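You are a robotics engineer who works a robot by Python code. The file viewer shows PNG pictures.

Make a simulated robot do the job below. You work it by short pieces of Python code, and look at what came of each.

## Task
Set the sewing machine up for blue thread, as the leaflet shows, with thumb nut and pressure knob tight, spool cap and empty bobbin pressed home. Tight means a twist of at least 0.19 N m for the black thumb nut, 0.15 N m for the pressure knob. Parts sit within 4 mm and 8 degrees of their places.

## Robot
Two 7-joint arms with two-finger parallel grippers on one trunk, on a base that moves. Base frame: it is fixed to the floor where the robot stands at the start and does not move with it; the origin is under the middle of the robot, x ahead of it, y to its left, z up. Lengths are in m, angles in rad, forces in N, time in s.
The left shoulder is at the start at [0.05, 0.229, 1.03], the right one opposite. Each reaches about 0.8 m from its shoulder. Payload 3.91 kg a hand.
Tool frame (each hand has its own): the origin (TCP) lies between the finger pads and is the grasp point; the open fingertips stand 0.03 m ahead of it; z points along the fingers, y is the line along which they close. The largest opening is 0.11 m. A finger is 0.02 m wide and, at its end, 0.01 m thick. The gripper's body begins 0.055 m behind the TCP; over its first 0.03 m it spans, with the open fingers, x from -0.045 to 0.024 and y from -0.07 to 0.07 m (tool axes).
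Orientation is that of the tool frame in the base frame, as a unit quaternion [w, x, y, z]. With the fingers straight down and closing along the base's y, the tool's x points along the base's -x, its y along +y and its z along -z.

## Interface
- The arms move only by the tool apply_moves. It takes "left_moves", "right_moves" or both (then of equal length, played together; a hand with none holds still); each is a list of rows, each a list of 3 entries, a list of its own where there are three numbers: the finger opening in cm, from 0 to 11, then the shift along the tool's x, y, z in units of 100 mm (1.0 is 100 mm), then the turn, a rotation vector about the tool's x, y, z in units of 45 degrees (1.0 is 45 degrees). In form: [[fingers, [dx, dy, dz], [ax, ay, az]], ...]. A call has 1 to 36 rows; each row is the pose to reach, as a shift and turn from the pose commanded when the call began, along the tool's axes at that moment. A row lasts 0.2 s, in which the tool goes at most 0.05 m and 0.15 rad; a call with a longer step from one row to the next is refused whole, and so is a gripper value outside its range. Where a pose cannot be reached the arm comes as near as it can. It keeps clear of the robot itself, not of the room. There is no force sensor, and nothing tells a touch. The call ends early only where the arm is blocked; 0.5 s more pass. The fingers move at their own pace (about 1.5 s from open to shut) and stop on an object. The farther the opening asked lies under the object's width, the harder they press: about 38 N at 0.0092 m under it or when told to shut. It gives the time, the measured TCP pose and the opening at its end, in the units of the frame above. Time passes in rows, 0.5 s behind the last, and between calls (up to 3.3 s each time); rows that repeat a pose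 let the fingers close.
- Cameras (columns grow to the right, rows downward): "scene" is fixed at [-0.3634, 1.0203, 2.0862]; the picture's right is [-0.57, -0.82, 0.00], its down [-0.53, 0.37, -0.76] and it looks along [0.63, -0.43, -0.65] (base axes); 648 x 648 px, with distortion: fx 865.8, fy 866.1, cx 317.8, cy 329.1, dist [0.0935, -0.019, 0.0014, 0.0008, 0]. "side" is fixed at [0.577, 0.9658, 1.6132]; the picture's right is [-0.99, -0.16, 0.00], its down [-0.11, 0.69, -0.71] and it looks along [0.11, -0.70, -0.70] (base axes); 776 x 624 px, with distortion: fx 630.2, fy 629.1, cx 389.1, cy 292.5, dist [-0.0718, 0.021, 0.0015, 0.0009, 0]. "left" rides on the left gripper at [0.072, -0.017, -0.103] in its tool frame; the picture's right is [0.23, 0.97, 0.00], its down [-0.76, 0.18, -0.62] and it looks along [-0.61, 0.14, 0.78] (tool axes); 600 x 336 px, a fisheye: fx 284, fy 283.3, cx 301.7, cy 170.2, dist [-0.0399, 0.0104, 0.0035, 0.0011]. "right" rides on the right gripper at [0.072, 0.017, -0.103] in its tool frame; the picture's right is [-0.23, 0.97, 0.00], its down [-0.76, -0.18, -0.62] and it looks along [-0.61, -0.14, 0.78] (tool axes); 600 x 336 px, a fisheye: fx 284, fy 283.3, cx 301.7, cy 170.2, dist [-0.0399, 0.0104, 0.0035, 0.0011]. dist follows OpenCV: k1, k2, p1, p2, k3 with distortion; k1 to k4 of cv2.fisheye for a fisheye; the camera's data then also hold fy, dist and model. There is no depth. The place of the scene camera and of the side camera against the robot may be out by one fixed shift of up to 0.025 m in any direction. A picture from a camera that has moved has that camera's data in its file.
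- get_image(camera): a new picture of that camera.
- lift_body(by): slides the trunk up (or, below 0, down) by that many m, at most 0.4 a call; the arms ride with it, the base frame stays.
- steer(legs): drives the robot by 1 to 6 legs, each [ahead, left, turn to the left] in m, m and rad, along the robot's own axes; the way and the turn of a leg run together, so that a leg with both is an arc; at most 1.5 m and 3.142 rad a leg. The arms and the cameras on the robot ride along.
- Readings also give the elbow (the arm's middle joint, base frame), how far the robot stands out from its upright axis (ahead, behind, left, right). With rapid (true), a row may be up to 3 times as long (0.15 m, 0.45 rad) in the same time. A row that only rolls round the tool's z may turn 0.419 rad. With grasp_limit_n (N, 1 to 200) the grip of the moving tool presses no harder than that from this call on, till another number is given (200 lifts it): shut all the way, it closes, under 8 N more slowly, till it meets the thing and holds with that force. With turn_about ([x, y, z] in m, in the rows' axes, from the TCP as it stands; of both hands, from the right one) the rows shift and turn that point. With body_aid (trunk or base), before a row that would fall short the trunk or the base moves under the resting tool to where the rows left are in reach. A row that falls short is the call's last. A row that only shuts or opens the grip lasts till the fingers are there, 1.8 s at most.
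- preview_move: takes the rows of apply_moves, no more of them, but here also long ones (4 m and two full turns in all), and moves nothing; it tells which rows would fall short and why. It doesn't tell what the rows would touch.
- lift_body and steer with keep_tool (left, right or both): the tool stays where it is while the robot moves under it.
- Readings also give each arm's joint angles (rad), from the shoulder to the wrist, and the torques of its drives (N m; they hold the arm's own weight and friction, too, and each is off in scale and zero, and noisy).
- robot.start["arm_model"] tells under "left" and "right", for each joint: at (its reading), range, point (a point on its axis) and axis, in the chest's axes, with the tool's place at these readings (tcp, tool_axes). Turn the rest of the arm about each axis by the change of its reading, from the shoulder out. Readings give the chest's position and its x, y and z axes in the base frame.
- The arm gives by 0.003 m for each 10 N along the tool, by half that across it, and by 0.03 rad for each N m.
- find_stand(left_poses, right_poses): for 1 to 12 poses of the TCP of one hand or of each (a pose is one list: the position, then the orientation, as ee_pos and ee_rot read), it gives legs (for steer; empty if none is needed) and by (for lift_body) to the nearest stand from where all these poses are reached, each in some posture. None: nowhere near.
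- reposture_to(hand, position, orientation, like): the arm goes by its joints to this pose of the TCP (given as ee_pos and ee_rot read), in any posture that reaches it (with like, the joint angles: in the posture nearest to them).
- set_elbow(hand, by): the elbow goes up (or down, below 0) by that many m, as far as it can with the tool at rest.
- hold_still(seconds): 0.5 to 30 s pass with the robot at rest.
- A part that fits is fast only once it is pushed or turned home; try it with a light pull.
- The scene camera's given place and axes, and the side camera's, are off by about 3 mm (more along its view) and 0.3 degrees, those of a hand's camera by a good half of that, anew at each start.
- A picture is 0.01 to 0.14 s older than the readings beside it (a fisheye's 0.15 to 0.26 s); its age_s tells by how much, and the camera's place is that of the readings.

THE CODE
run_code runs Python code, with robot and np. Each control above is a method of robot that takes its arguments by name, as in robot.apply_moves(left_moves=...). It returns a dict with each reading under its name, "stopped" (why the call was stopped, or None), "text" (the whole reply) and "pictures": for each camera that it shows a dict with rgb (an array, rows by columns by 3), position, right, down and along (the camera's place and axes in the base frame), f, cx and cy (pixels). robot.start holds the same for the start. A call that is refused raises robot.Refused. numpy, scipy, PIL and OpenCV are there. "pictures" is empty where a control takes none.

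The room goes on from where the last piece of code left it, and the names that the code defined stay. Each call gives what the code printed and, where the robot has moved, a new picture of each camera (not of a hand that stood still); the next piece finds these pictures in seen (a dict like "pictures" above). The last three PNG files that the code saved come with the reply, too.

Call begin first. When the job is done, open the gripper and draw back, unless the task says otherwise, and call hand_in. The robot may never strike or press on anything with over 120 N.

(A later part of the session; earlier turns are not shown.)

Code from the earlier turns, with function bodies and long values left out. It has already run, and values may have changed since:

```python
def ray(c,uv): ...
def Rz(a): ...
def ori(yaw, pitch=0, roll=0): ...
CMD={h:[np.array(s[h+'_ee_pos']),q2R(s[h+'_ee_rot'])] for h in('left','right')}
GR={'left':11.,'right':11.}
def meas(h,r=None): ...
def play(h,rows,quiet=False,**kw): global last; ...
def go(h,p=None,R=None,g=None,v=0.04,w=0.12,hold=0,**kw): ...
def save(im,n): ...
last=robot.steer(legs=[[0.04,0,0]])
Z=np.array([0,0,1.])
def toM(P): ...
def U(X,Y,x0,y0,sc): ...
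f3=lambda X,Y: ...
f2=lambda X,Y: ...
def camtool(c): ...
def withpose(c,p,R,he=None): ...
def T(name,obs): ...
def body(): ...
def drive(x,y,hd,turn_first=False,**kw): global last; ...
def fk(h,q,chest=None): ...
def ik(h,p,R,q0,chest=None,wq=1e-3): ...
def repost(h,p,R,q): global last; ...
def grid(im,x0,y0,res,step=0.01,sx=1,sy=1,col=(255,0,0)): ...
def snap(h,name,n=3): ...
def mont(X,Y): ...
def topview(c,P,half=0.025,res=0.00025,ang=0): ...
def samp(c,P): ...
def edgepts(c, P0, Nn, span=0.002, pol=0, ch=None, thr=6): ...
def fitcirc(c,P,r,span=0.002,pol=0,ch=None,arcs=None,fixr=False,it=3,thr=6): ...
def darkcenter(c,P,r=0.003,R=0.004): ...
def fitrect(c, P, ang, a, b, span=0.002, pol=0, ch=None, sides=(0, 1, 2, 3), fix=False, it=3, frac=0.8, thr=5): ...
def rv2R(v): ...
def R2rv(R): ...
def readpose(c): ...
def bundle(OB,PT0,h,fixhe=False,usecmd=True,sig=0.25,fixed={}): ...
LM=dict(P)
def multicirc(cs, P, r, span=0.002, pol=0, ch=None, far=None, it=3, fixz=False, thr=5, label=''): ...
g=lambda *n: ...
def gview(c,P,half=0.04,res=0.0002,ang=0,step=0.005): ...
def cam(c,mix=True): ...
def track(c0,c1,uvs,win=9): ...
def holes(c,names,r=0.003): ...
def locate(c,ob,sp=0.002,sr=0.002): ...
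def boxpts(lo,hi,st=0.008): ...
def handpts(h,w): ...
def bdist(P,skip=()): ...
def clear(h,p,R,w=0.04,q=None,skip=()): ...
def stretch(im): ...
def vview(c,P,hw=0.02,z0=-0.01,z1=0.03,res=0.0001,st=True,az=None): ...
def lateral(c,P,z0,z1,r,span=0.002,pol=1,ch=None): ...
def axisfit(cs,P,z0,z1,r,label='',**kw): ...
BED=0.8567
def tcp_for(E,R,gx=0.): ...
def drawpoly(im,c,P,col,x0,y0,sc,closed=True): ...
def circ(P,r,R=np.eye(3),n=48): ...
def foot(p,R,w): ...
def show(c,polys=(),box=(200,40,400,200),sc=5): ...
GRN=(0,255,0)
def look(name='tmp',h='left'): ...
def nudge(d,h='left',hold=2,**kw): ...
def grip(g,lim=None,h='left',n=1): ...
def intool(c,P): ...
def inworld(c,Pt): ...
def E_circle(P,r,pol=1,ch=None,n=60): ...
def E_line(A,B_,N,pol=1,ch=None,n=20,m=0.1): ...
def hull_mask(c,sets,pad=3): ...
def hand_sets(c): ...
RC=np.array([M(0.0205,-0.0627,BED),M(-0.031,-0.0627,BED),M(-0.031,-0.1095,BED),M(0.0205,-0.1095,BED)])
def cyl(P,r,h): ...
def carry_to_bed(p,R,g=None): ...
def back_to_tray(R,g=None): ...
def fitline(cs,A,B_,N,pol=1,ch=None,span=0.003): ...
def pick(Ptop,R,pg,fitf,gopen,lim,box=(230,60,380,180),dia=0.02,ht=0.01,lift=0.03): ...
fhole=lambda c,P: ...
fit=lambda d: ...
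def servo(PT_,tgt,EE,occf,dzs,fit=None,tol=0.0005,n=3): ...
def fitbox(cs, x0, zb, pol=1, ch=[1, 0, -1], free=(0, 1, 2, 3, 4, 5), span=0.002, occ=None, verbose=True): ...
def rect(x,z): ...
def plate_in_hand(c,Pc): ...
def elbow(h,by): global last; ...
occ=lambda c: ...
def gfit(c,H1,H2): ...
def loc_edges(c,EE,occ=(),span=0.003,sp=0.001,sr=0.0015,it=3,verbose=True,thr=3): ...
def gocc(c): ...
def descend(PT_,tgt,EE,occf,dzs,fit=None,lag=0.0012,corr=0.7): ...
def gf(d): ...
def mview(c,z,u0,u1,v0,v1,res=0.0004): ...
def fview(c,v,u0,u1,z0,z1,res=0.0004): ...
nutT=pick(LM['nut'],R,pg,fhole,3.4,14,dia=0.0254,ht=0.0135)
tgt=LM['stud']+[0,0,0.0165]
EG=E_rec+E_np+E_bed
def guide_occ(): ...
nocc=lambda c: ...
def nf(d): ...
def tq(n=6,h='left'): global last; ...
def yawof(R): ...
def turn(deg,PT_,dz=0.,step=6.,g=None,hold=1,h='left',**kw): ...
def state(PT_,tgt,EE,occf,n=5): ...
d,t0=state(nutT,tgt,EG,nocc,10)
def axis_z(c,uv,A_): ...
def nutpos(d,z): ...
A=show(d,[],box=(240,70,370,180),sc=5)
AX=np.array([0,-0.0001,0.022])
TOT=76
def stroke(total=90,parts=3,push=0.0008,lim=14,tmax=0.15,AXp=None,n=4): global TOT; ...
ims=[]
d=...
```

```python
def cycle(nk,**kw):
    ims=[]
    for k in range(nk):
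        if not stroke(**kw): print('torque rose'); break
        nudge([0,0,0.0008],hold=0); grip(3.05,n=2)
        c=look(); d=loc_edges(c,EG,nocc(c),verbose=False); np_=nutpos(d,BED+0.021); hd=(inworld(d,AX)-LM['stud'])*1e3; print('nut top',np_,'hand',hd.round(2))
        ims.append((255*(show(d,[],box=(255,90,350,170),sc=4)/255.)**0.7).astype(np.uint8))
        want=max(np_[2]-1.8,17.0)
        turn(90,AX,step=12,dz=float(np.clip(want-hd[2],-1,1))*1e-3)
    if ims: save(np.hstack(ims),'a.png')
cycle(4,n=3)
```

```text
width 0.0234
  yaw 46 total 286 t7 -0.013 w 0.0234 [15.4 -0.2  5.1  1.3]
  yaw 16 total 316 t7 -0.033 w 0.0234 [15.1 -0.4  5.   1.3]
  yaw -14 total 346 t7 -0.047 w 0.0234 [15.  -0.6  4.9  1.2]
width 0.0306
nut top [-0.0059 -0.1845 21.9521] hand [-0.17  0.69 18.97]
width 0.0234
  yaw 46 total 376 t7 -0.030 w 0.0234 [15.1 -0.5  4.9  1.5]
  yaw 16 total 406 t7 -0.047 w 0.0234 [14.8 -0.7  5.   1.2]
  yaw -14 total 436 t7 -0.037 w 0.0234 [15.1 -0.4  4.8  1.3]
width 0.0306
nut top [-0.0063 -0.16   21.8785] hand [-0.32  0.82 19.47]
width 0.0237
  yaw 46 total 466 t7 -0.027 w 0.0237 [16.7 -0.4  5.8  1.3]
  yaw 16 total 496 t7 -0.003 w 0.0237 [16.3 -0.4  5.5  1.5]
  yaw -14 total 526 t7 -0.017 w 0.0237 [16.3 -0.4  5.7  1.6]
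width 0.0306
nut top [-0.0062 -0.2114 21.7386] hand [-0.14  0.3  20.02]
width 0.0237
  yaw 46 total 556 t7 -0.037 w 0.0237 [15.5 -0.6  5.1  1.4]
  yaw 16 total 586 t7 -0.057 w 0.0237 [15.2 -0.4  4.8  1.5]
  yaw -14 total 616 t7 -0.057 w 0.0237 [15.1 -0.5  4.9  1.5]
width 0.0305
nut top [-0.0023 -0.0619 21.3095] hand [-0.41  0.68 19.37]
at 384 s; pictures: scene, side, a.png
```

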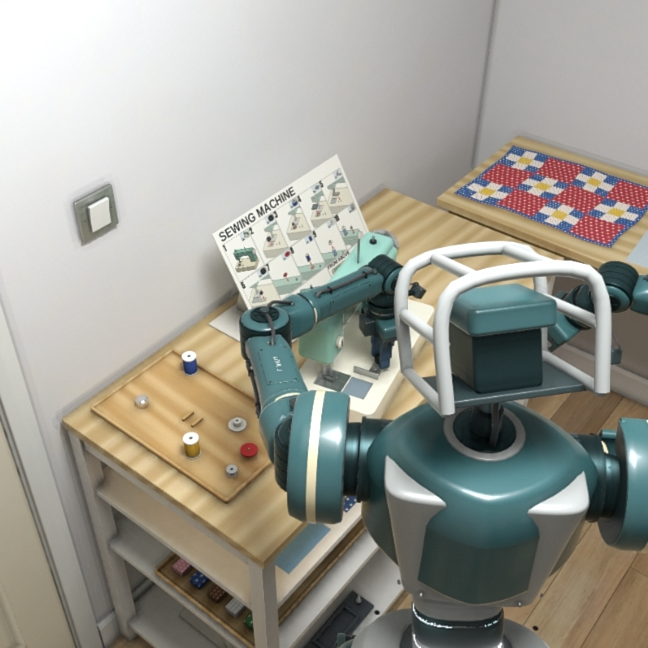

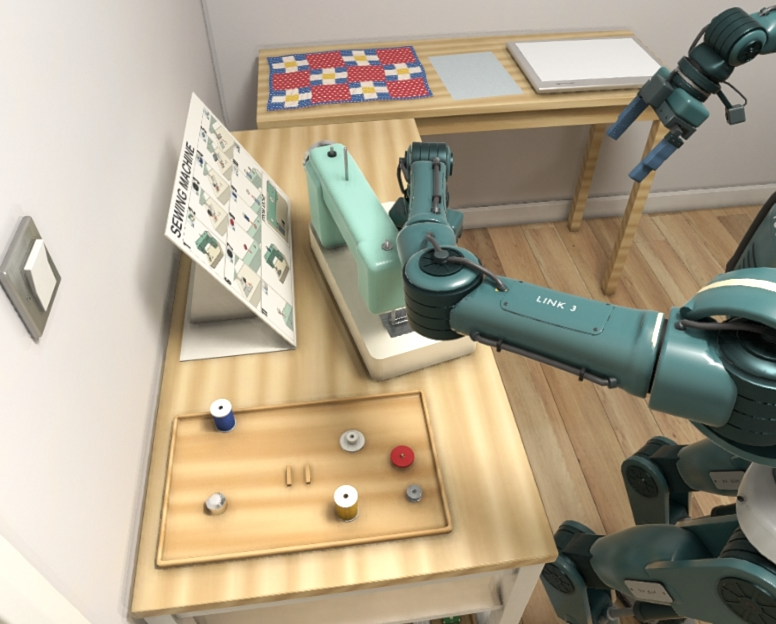

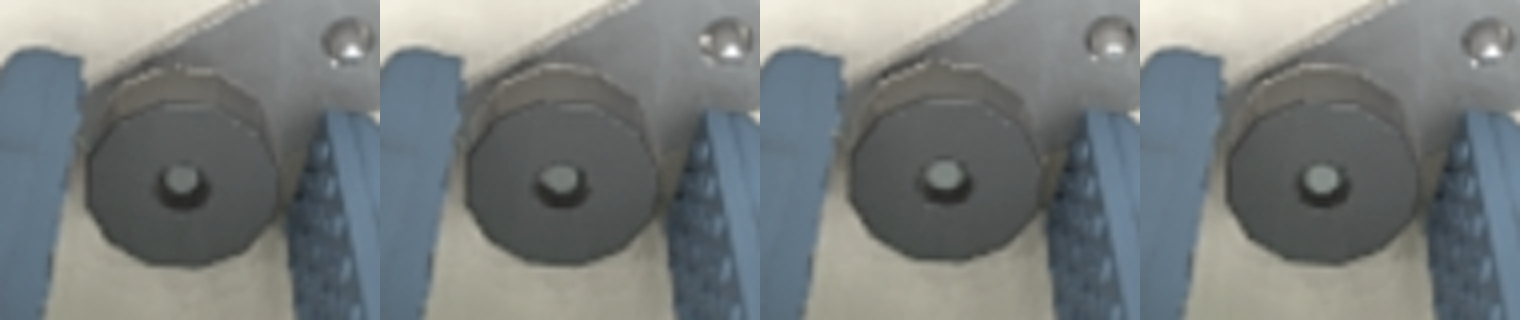

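```python
def stroke(total=90,parts=6,push=0.0006,lim=12,tmax=0.11,n=2):
    global TOT
    grip(0,lim,n=2); nudge([0,0,-push],hold=0); L=[]
    for i in range(parts):
        turn(-total/parts,AX,dz=-0.00004); TOT+=total/parts; m,sd=tq(n)
        if abs(m[6])>tmax: m,sd=tq(6)
        L.append((round(float(m[6]),3),last['left_gripper_width']))
        if abs(m[6])>tmax: print('  total',TOT,'yaw %.0f'%yawof(CMD['left'][1]),L); return False
    print('  total',TOT,L); return True
cycle(8)
```

```text
width 0.0238
  total 706.0 [(-0.03, 0.0238), (-0.02, 0.0238), (-0.025, 0.0238), (-0.02, 0.0238), (-0.025, 0.0238), (-0.025, 0.0238)]
width 0.0308
nut top [-0.0015 -0.0587 20.8993] hand [-0.2   0.64 20.05]
width 0.0237
  total 796.0 [(-0.02, 0.0236), (-0.035, 0.0236), (-0.065, 0.0236), (-0.035, 0.0236), (-0.025, 0.0236), (-0.025, 0.0236)]
width 0.0308
nut top [-0.0042 -0.1647 20.6065] hand [-0.41  0.6  19.34]
width 0.0236
  total 886.0 [(-0.02, 0.0236), (-0.04, 0.0236), (-0.055, 0.0236), (-0.01, 0.0236), (-0.03, 0.0236), (-0.035, 0.0236)]
width 0.0306
nut top [-0.0038 -0.1512 20.3683] hand [-1.24 -0.11 19.38]
width 0.0235
  total 976.0 [(-0.045, 0.0235), (-0.03, 0.0235), (0.015, 0.0235), (-0.04, 0.0235), (-0.045, 0.0235), (-0.045, 0.0235)]
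width 0.0306
nut top [-0.0028 -0.102  20.1402] hand [-0.73  0.46 18.76]
width 0.0234
  total 1066.0 [(-0.05, 0.0234), (-0.02, 0.0234), (-0.015, 0.0234), (-0.04, 0.0234), (-0.015, 0.0234), (-0.035, 0.0234)]
width 0.0305
nut top [-0.0003 -0.0683 19.6572] hand [-1.39 -0.35 18.14]
width 0.024
  total 1156.0 [(-0.03, 0.0239), (-0.025, 0.0239), (-0.02, 0.0239), (-0.02, 0.0239), (-0.04, 0.0239), (-0.04, 0.0239)]
width 0.0305
nut top [-0.0008 -0.0867 19.2335] hand [-1.65 -0.14 17.25]
width 0.0234
  total 1246.0 [(-0.03, 0.0234), (0.01, 0.0234), (-0.025, 0.0234), (-0.04, 0.0234), (-0.04, 0.0234), (-0.04, 0.0234)]
width 0.0305
nut top [-0.0004 -0.0383 19.0302] hand [-1.84 -0.18 18.77]
width 0.0238
  total 1336.0 [(-0.02, 0.0237), (-0.045, 0.0237), (-0.025, 0.0237), (-0.03, 0.0237), (-0.08, 0.0237), (-0.02, 0.0237)]
width 0.0306
nut top [-0.0018 -0.0947 18.938 ] hand [-1.58 -0.14 17.86]
at 516 s; pictures: scene, left, side
```

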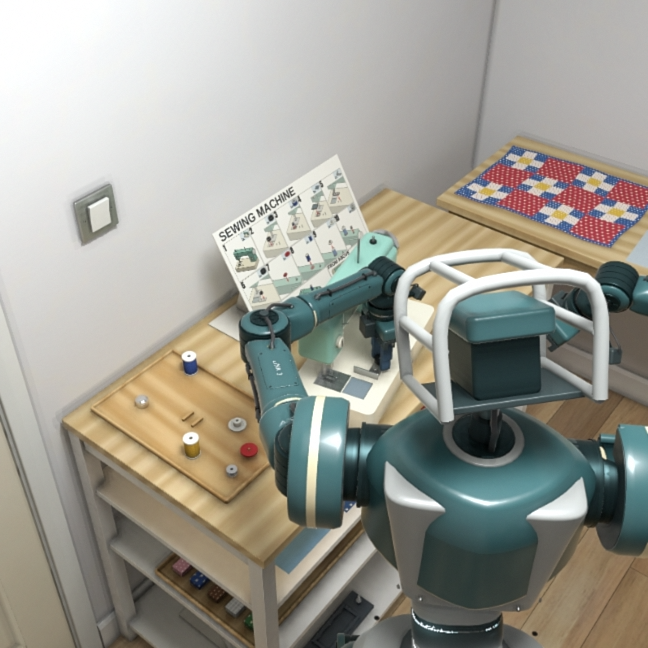

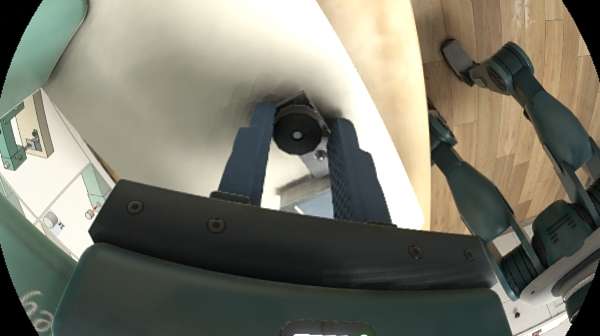

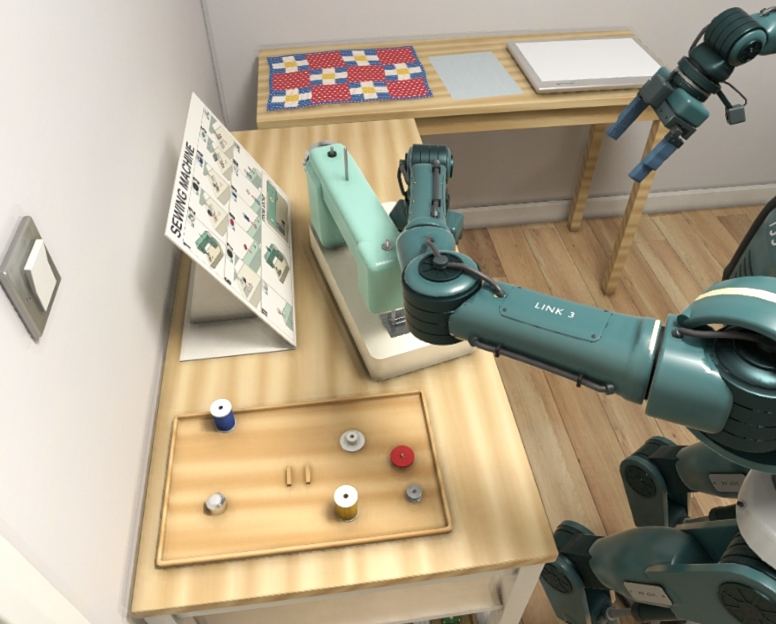

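```python
nudge([0.0013,0.0001,0])
def cycle(nk,**kw):
    for k in range(nk):
        if not stroke(**kw): print('torque rose'); return False
        nudge([0,0,0.0006],hold=0); grip(3.05,n=2)
        c=look(); d=loc_edges(c,EG,nocc(c),verbose=False); np_=nutpos(d,BED+0.018); hd=(inworld(d,AX)-LM['stud'])*1e3; print('nut top %.2f'%np_[2],'hand',hd.round(2))
        want=max(np_[2]-1.0,17.6)
        nudge(np.r_[-0.6*hd[:2],np.clip(want-hd[2],-1,1)]*1e-3,hold=0)
        turn(90,AX,step=12)
    return True
cycle(10)
```

```text
width 0.0236
  total 1411.0 yaw 1 [(-0.025, 0.0236), (0.035, 0.0236), (-0.005, 0.0236), (0.005, 0.0236), (-0.132, 0.0236)]
torque rose
at 531 s; pictures: scene, left, side
```

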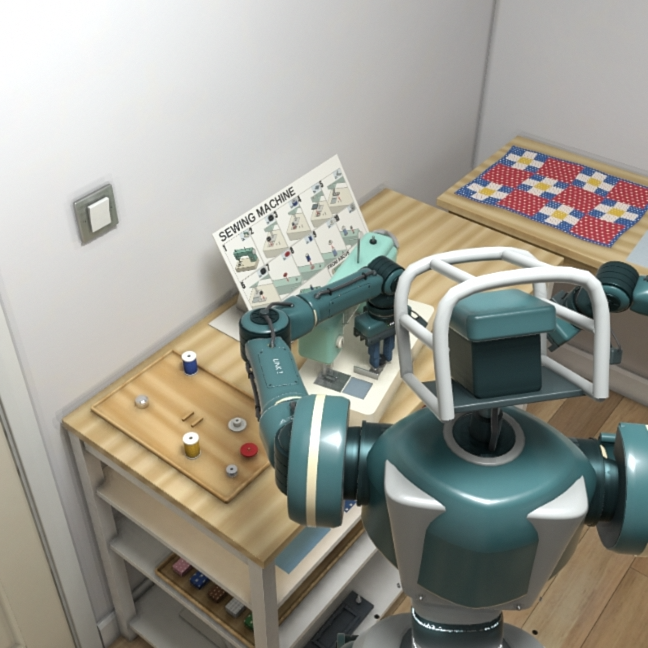

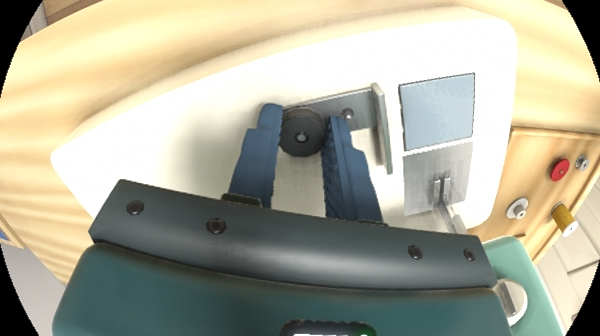

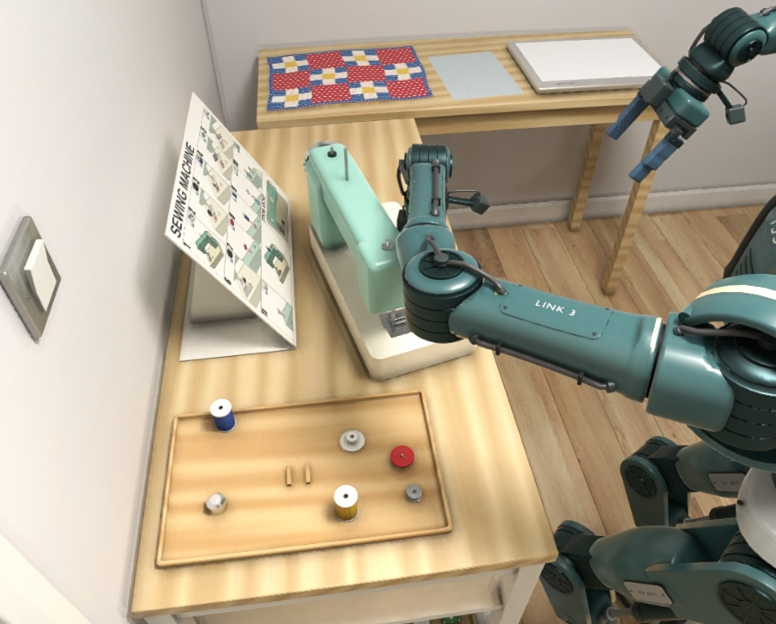

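```python
grip(0,20,n=2)
c0=look('nt0')
for i in range(8):
    m,sd=tq(10); print('yaw %.0f'%yawof(CMD['left'][1]),'meas %.2f'%yawof(meas('left')[1]),'t7 %.3f sd %.3f'%(m[6],sd[6]),'w',last['left_gripper_width'])
    if m[6]<-0.30 or yawof(CMD['left'][1])<-14: break
    turn(-2,AX)
c=look('nt1')
save(np.hstack([(255*(show(x,[],box=(250,80,370,180),sc=6)/255.)**0.6).astype(np.uint8) for x in(c0,c)]),'a.png')
```

```text
width 0.0234
yaw 1 meas 0.80 t7 -0.036 sd 0.027 w 0.0234
yaw -1 meas -0.92 t7 -0.044 sd 0.031 w 0.0234
yaw -3 meas -2.98 t7 -0.060 sd 0.020 w 0.0234
yaw -5 meas -4.70 t7 -0.049 sd 0.030 w 0.0233
yaw -7 meas -6.88 t7 -0.055 sd 0.032 w 0.0233
yaw -9 meas -8.60 t7 -0.066 sd 0.025 w 0.0233
yaw -11 meas -10.91 t7 -0.076 sd 0.021 w 0.0233
yaw -13 meas -12.97 t7 -0.037 sd 0.025 w 0.0233
at 577 s; pictures: scene, left, side, a.png
```

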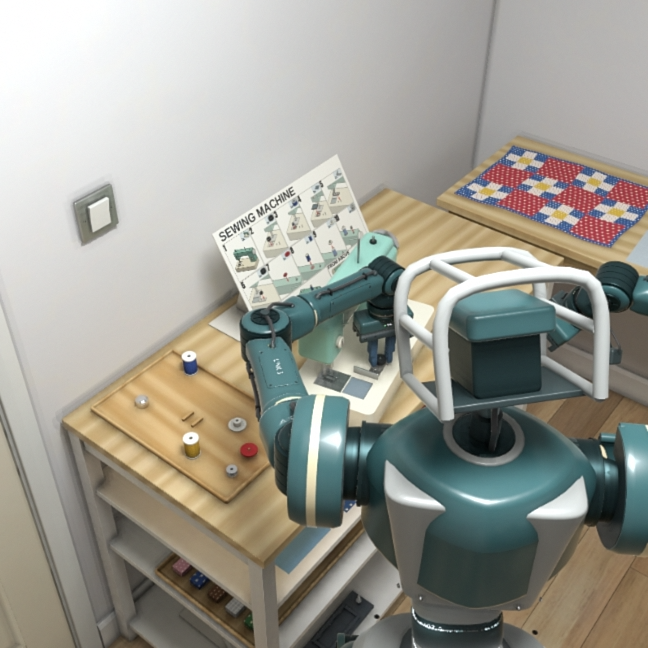

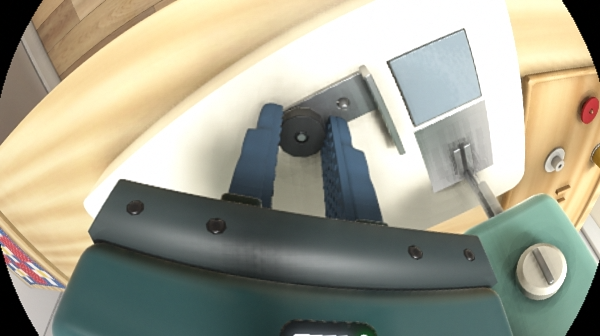

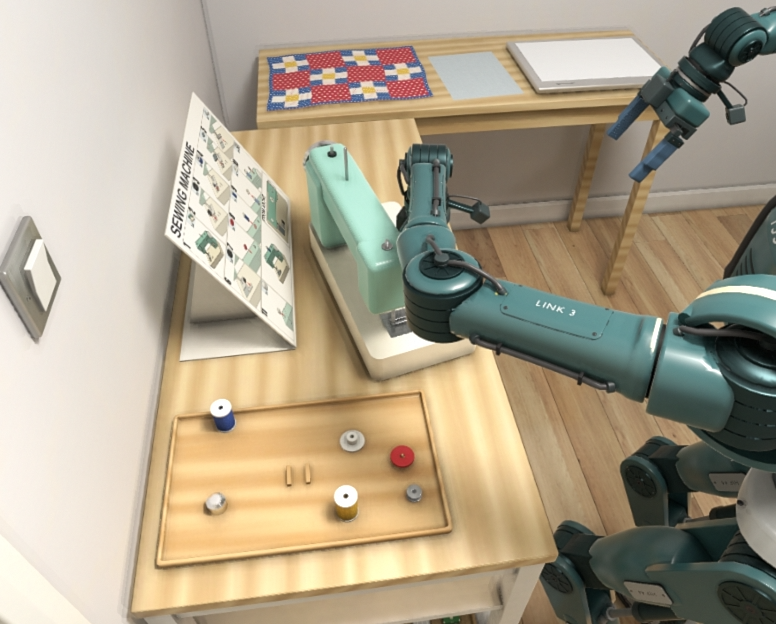

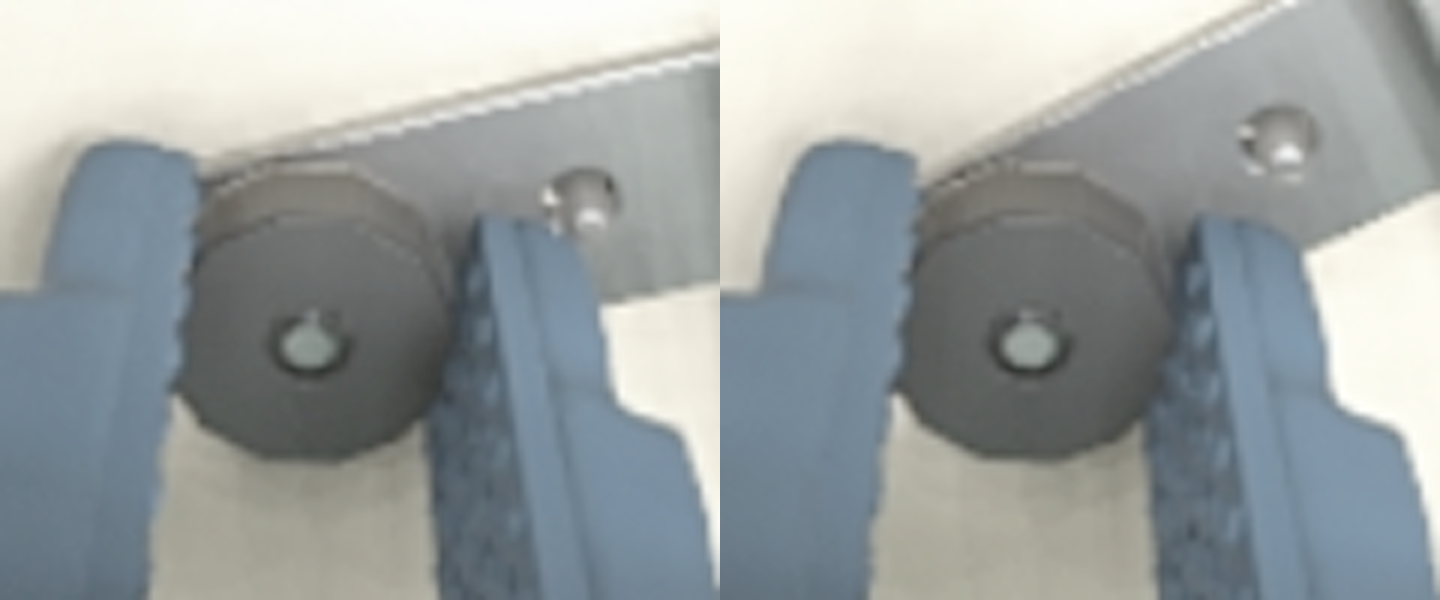

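```python
TOT+=14
turn(-14-yawof(CMD['left'][1]),AX)
nudge([0,0,0.0006],hold=0); grip(3.05,n=2)
c=look(); d=loc_edges(c,EG,nocc(c),verbose=False); np_=nutpos(d,BED+0.018); hd=(inworld(d,AX)-LM['stud'])*1e3; print('nut top %.2f'%np_[2],'hand',hd.round(2))
nudge(np.r_[-0.6*hd[:2],np.clip(18.0-hd[2],-1,1)]*1e-3,hold=0)
turn(90,AX,step=12)
cycle(3,parts=9,lim=16,n=3)
```

```text
width 0.0303
nut top 19.08 hand [ 0.28 -0.46 17.17]
width 0.0232
  total 1515.0 [(-0.063, 0.0232), (-0.073, 0.0232), (-0.083, 0.0232), (-0.103, 0.0232), (-0.083, 0.024), (-0.102, 0.024), (-0.103, 0.024), (-0.05, 0.024), (-0.08, 0.024)]
width 0.0305
nut top 18.82 hand [-1.09 -0.59 17.3 ]
width 0.0235
  total 1605.0 [(-0.088, 0.0242), (-0.09, 0.025), (-0.083, 0.0249), (-0.003, 0.0243), (-0.103, 0.0235), (-0.077, 0.0236), (-0.097, 0.0241), (-0.103, 0.0251), (-0.09, 0.025)]
width 0.0309
nut top 18.66 hand [ 0.55 -0.09 17.51]
width 0.0253
  total 1635.0 yaw 46 [(-0.037, 0.0249), (-0.083, 0.0237), (-0.112, 0.0246)]
torque rose
at 664 s; pictures: scene, left, side
```

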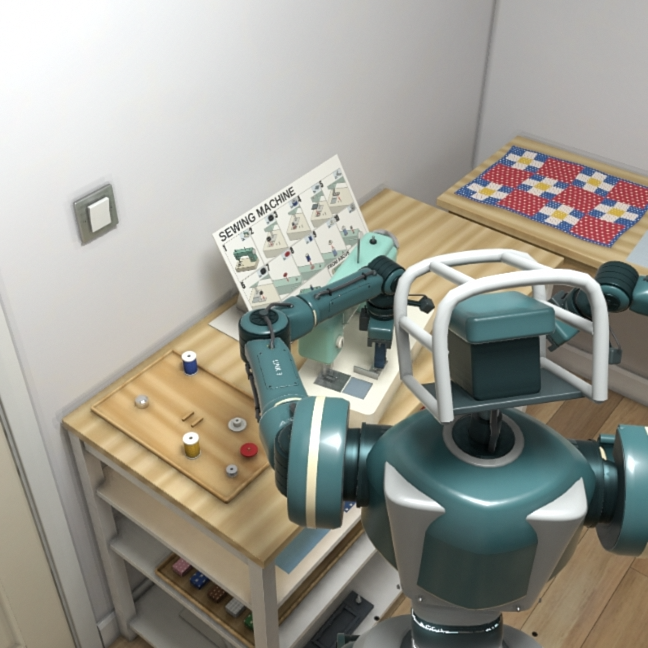

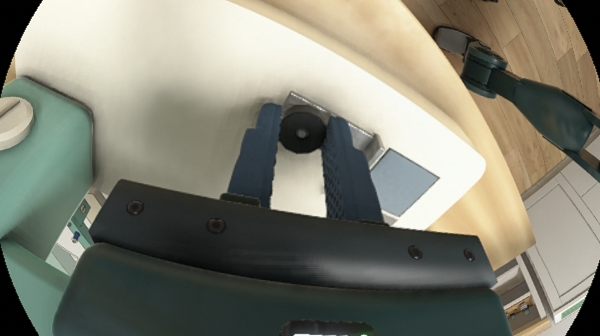

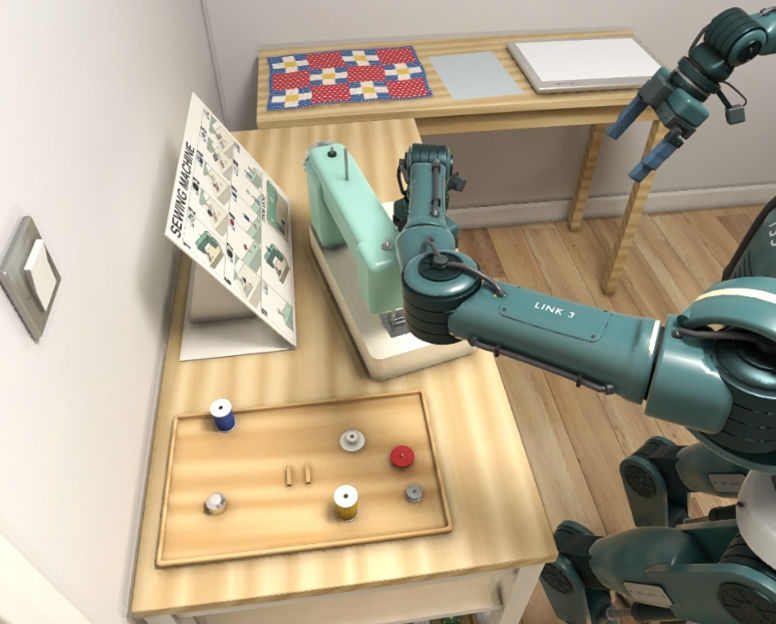

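```python
grip(0,200,n=2)
def polyang(c,z=0.0188,n=12,P=None,r=0.0123):
    d=c; P=np.r_[LM['stud'][:2],BED+z] if P is None else P
    y=yawof(c['pose'][1]); a=np.radians(np.arange(y-50,y+50.1,1.5)); Nn=np.c_[np.cos(a),np.sin(a),0*a]
    off,m,ok=edgepts(d,P+r*Nn,Nn,0.0018,1,None,2); a=a[ok]
    A_=np.c_[np.ones(len(a)),np.cos(a),np.sin(a),np.cos(n*a),np.sin(n*a)]; s_=np.linalg.lstsq(A_,off[ok],rcond=None)[0]
    return round(float(np.degrees(np.arctan2(s_[4],s_[3]))/n%(360/n)),1),round(float(np.hypot(*s_[3:])*1e3),2)
ims=[]
for i in range(15):
    m,sd=tq(6); c=look(); print('yaw %.0f'%yawof(CMD['left'][1]),'t7 %.3f sd %.3f'%(m[6],sd[6]),'w',last['left_gripper_width'],'nut angle',polyang(c))
    if i%3==0: ims.append((255*(show(c,[],box=(265,95,340,165),sc=4)/255.)**0.5).astype(np.uint8))
    if m[6]<-0.30 or yawof(CMD['left'][1])<-9: break
    turn(-4,AX)
save(np.hstack(ims),'a.png')
```

```text
width 0.0238
yaw 46 t7 -0.105 sd 0.021 w 0.0238 nut angle (13.6, 0.15)
yaw 42 t7 -0.140 sd 0.038 w 0.0238 nut angle (12.0, 0.15)
yaw 38 t7 -0.132 sd 0.039 w 0.0238 nut angle (6.5, 0.14)
yaw 34 t7 -0.143 sd 0.048 w 0.0238 nut angle (2.8, 0.15)
yaw 30 t7 -0.135 sd 0.046 w 0.0238 nut angle (29.0, 0.15)
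yaw 26 t7 -0.148 sd 0.053 w 0.0238 nut angle (24.2, 0.15)
yaw 22 t7 -0.177 sd 0.037 w 0.0238 nut angle (21.2, 0.15)
yaw 18 t7 -0.170 sd 0.051 w 0.0237 nut angle (15.2, 0.16)
yaw 14 t7 -0.162 sd 0.048 w 0.0238 nut angle (11.1, 0.18)
yaw 10 t7 -0.198 sd 0.053 w 0.0238 nut angle (8.5, 0.18)
yaw 6 t7 -0.173 sd 0.036 w 0.0238 nut angle (3.6, 0.18)
yaw 2 t7 -0.155 sd 0.086 w 0.0238 nut angle (29.2, 0.18)
yaw -2 t7 -0.183 sd 0.046 w 0.0238 nut angle (25.6, 0.16)
yaw -6 t7 -0.197 sd 0.061 w 0.0241 nut angle (23.6, 0.18)
yaw -10 t7 -0.205 sd 0.081 w 0.0241 nut angle (18.3, 0.16)
at 718 s; pictures: scene, left, side, a.png
```

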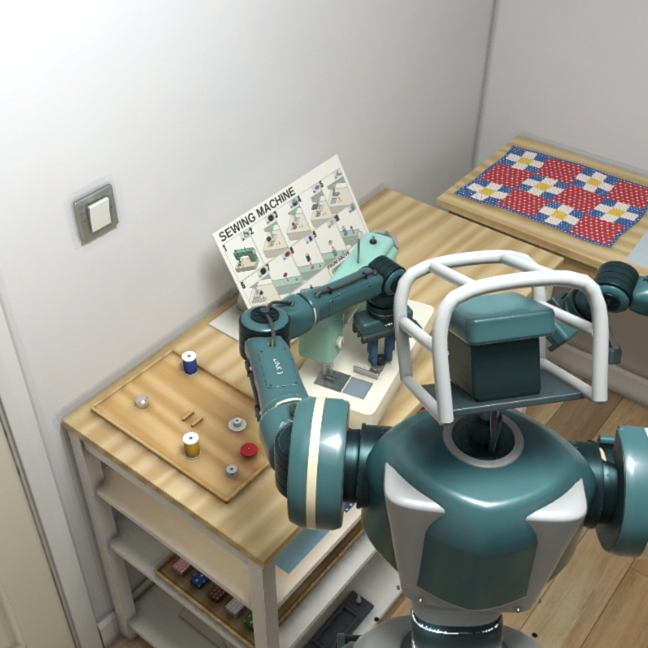

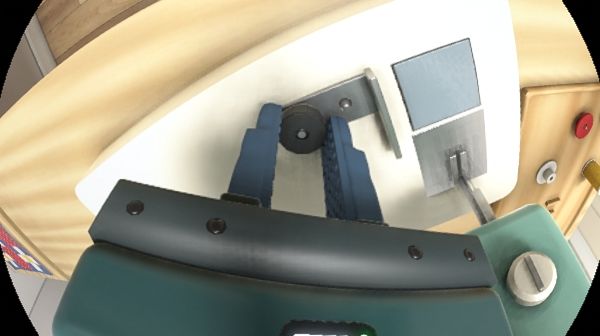

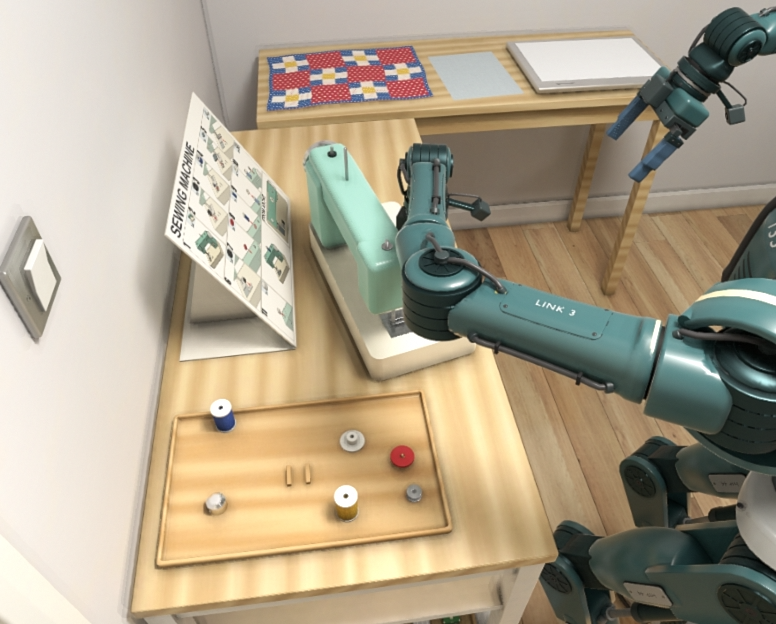

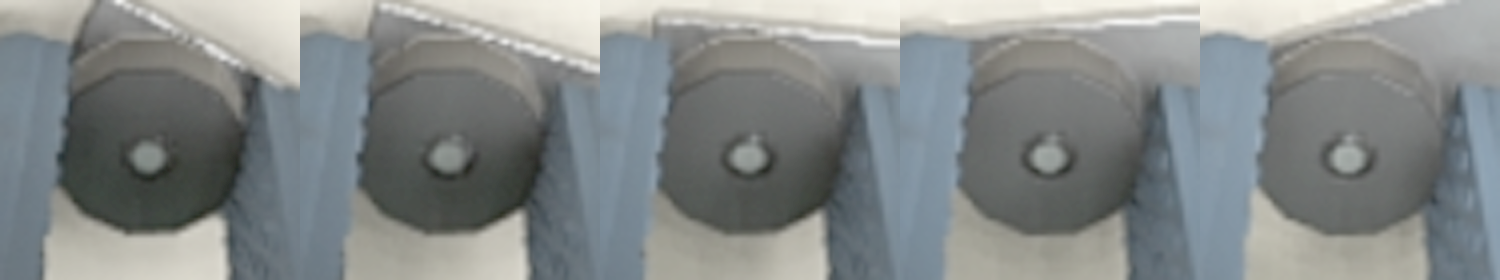

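```python
def series(n=6):
    global last
    L=[last['left_joint torques'][6]]
    for i in range(n):
        last=robot.hold_still(seconds=0.5); L.append(last['left_joint torques'][6])
    return L
print('rest',series(4))
turn(-4,AX,hold=0); print(series(),last['left_gripper_width'],polyang(look()))
nudge([0,0,0.0006],hold=0); grip(3.05,n=2)
print('open',series(10))
c=look(); d=loc_edges(c,EG,nocc(c),verbose=False); np_=nutpos(d,BED+0.018); hd=(inworld(d,AX)-LM['stud'])*1e3; print('nut top %.2f'%np_[2],'hand',hd.round(2),polyang(d))
save(show(d,[(RC,GRN)],box=(240,50,490,200),sc=5),'a.png')
```

```text
rest [-0.15, -0.16, -0.19, -0.15, -0.16]
[-0.59, -0.3, -0.25, -0.18, -0.14, -0.18, -0.15] 0.0239 (14.5, 0.19)
width 0.0302
open [0.01, -0.03, 0.03, -0.03, -0.04, 0.02, 0.02, 0.01, 0.0, 0.01, 0.0]
nut top 18.97 hand [-0.35  0.12 18.45] (19.8, 0.19)
at 730 s; pictures: scene, left, side, a.png
```

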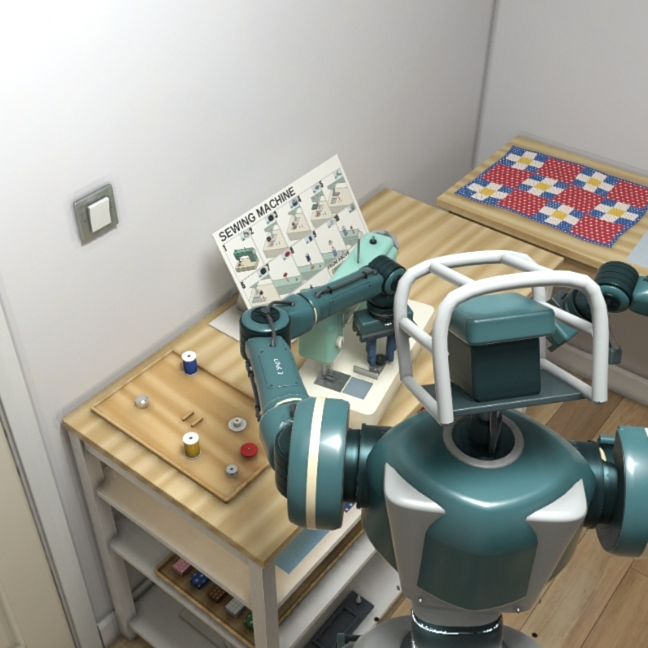

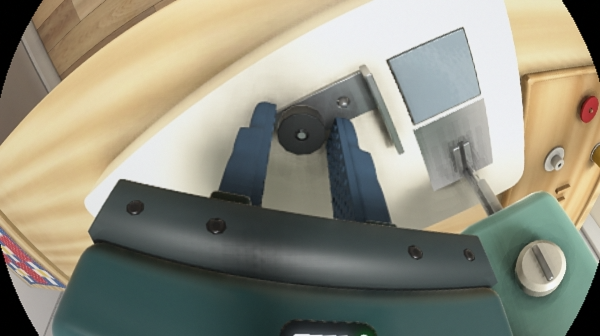

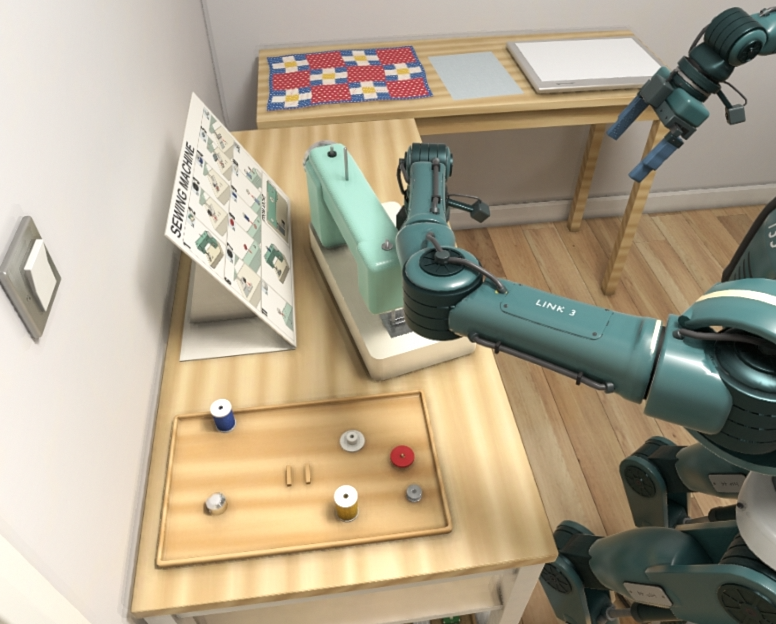

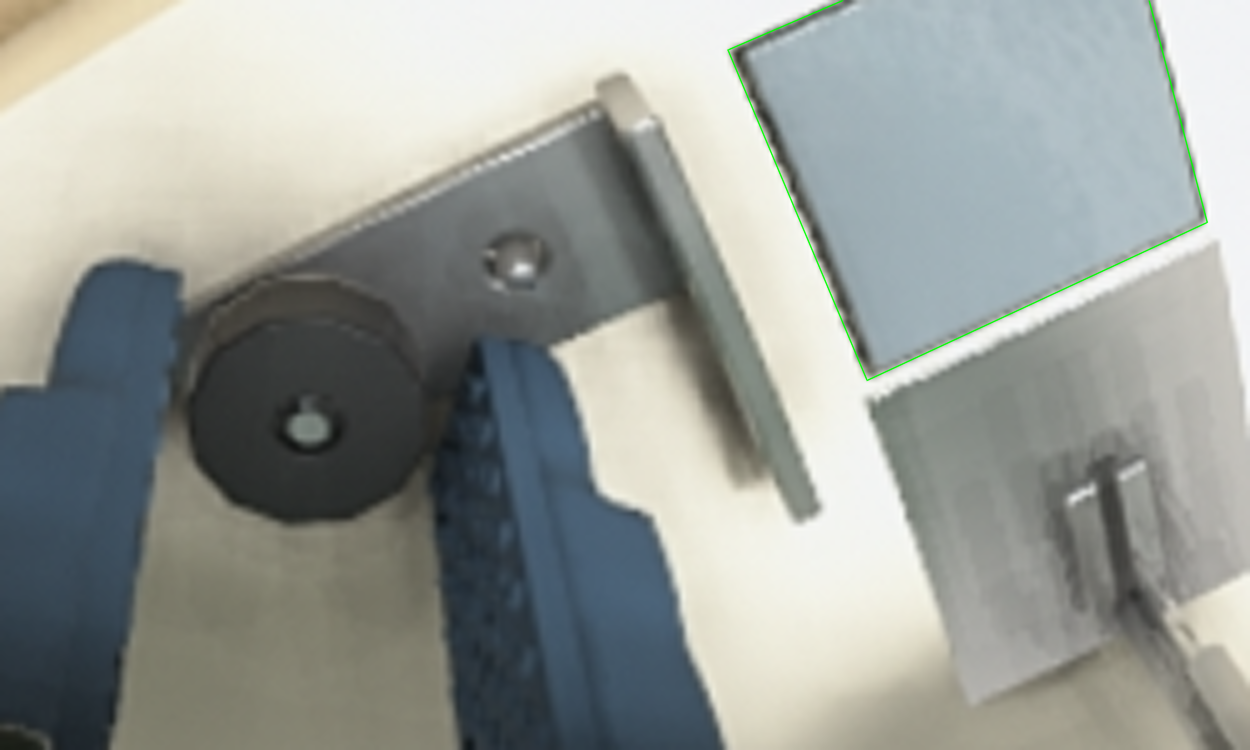

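```python
turn(60,AX,step=12); print('after ccw',series(4))
for i in range(3):
    turn(-4,AX,hold=0); print(series(4))
turn(-12,AX,hold=0,step=2); print(series(4))
c=look(); d=loc_edges(c,EG,nocc(c),verbose=False); print(yawof(CMD['left'][1]),polyang(d),polyang(c))
```

```text
after ccw [-0.04, -0.04, -0.03, 0.01, -0.02]
[-0.04, 0.01, -0.01, -0.01, -0.01]
[-0.02, -0.01, -0.01, 0.0, -0.03]
[-0.05, 0.05, -0.02, -0.03, 0.0]
[-0.06, -0.03, 0.02, -0.01, -0.03]
22.000000000000004 (18.0, 0.16) (16.0, 0.16)
at 744 s; pictures: scene, left, side
```

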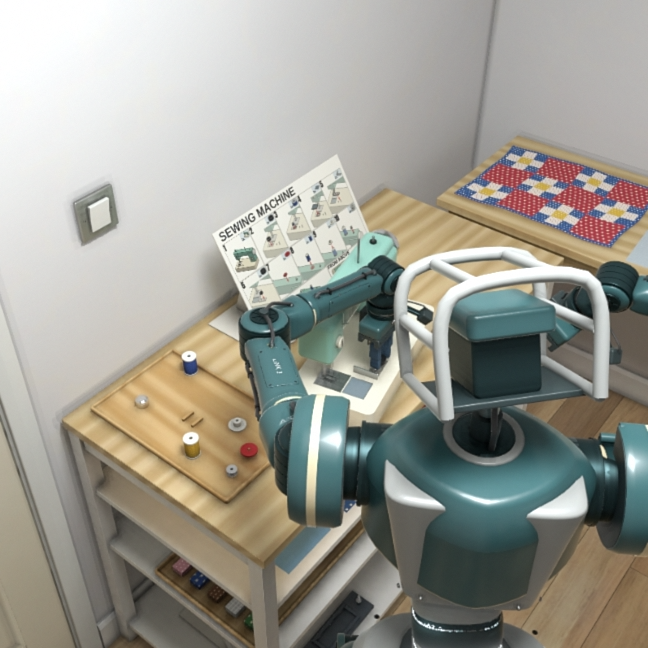

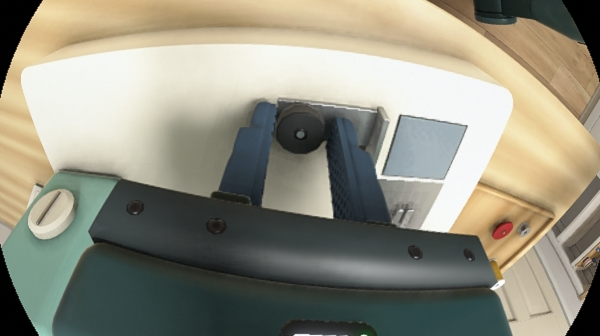

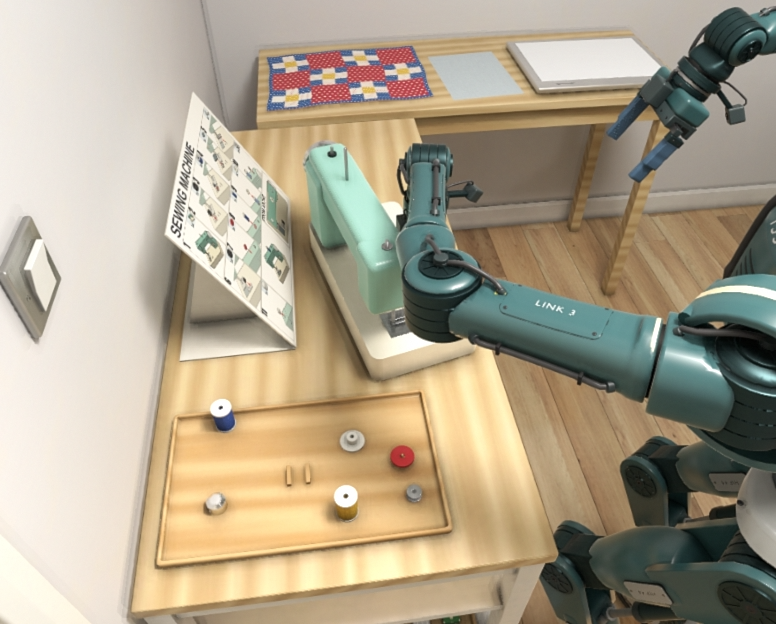

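```python
turn(76-yawof(CMD['left'][1]),AX,step=12)
grip(0,200,n=2); nudge([0,0,-0.0004],hold=0)
def relang(c,PT_=np.array([0,-0.0001,0.0215]),r=0.0123):
    Rr=ori(0,0); d=withpose(c,np.zeros(3),Rr); d['pose']=(np.zeros(3),Rr); P=Rr@PT_
    a=fitcirc(d,P,r,0.002,pol=1,thr=2,fixr=True,arcs=[(-55,55)])
    return polyang(d,P=a['P'],r=r)
ims=[];L=[]
for i in range(48):
    turn(-0.5,AX,hold=0); L.append(last['left_joint torques'][6])
    if i%6==5:
        c=look(); print('yaw %.1f'%yawof(CMD['left'][1]),L,last['left_gripper_width'],relang(c)); 
        ims.append((255*(show(c,[],box=(265,95,340,165),sc=4)/255.)**0.45).astype(np.uint8))
        if np.mean(L)<-0.42: break
        L=[]
print(series(6))
while len(ims)<8: ims.append(ims[0]*0)
save(np.vstack([np.hstack(ims[:4]),np.hstack(ims[4:])]),'a.png')
```

```text
width 0.0244
yaw 73.0 [-0.42, -0.46, -0.48, -0.39, -0.43, -0.4] 0.0244 (2.1, 0.19)
[-0.4, -0.28, -0.2, -0.18, -0.14, -0.17, -0.12]
at 753 s; pictures: scene, left, side, a.png
```

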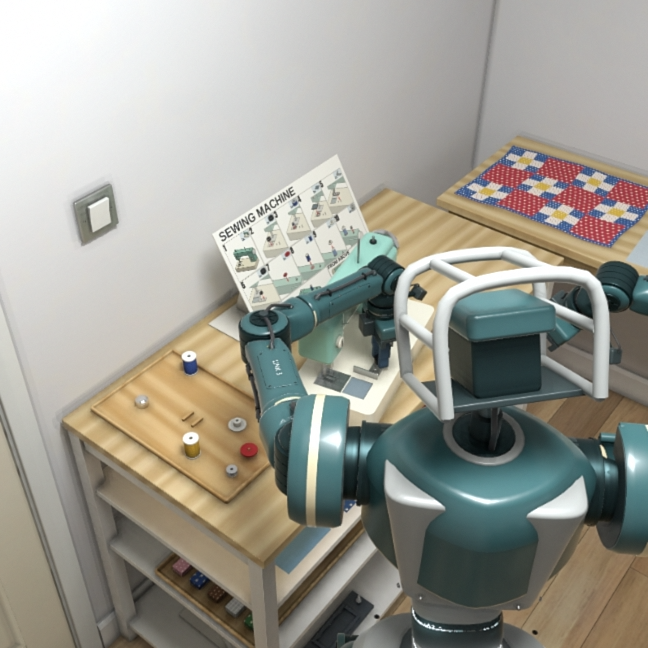

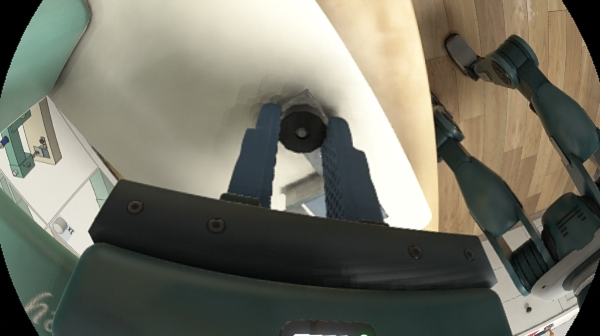

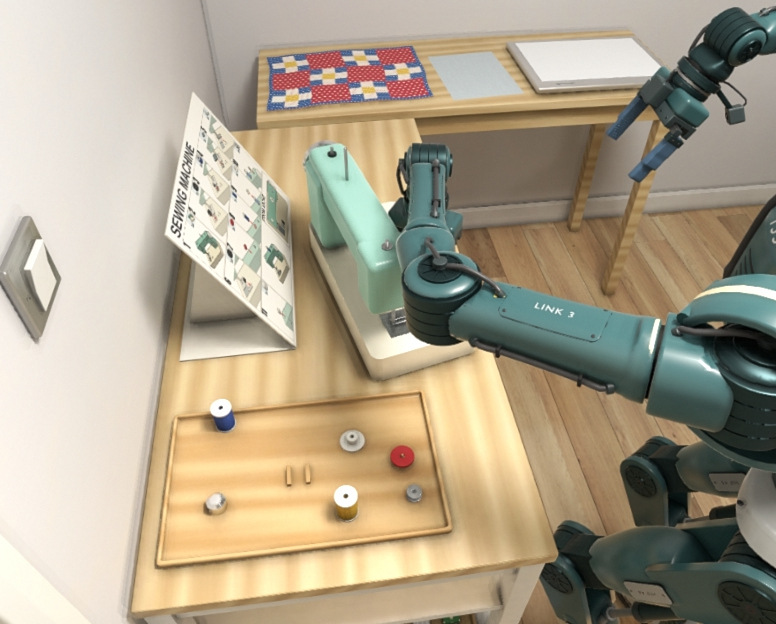

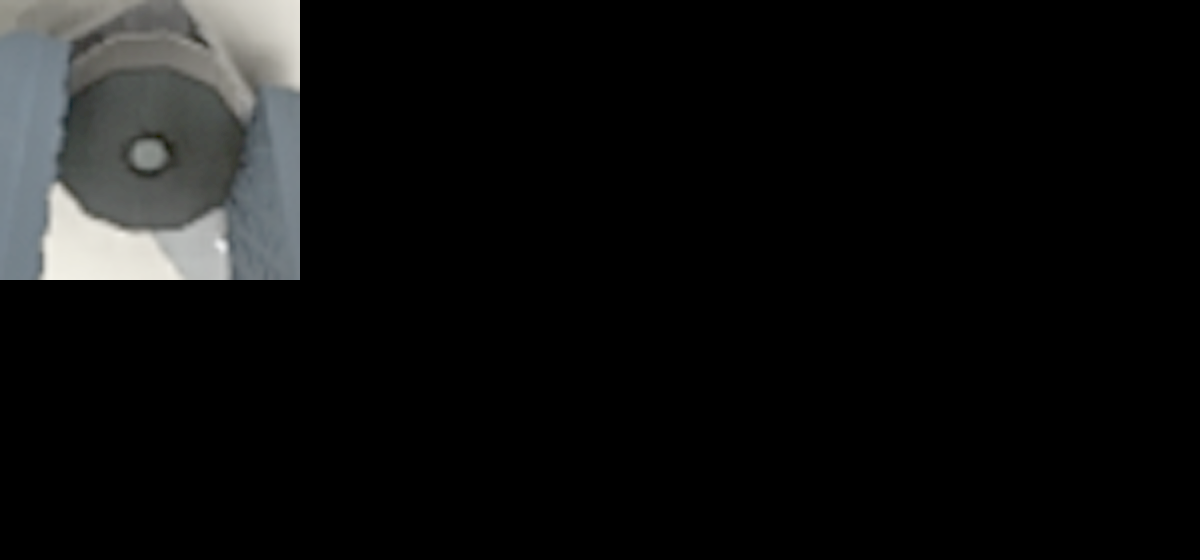

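```python
ims=[]
for i in range(14):
    turn(-3,AX,hold=0); turn(-3,AX,hold=0) ; S=series(8); c=look()
    print('yaw %.0f'%yawof(CMD['left'][1]),S[:3],'rest %.3f'%np.mean(S[5:]),last['left_gripper_width'],relang(c))
    if i%2==0: ims.append((255*(show(c,[],box=(265,95,340,165),sc=4)/255.)**0.45).astype(np.uint8))
    if np.mean(S[5:])<-0.26 or S[0]<-0.95: break
while len(ims)<8: ims.append(ims[0]*0)
save(np.vstack([np.hstack(ims[:4]),np.hstack(ims[4:])]),'a.png')
```

```text
yaw 67 [-0.49, -0.22, -0.16] rest -0.163 0.0245 (6.0, 0.15)
yaw 61 [-0.44, -0.42, -0.17] rest -0.165 0.0248 (10.6, 0.23)
yaw 55 [-0.38, -0.24, -0.22] rest -0.165 0.0247 (15.3, 0.14)
yaw 49 [-0.36, -0.22, -0.18] rest -0.140 0.0249 (19.6, 0.18)
yaw 43 [-0.24, -0.12, -0.05] rest -0.077 0.0242 (25.8, 0.2)
yaw 37 [-0.1, -0.09, -0.07] rest 0.030 0.0233 (2.5, 0.21)
yaw 31 [-0.38, -0.11, -0.24] rest -0.082 0.0229 (5.7, 0.18)
yaw 25 [-0.57, -0.3, -0.26] rest -0.122 0.023 (8.8, 0.13)
yaw 19 [-0.64, -0.62, -0.57] rest -0.452 0.0232 (10.3, 0.13)
at 799 s; pictures: scene, left, side, a.png
```

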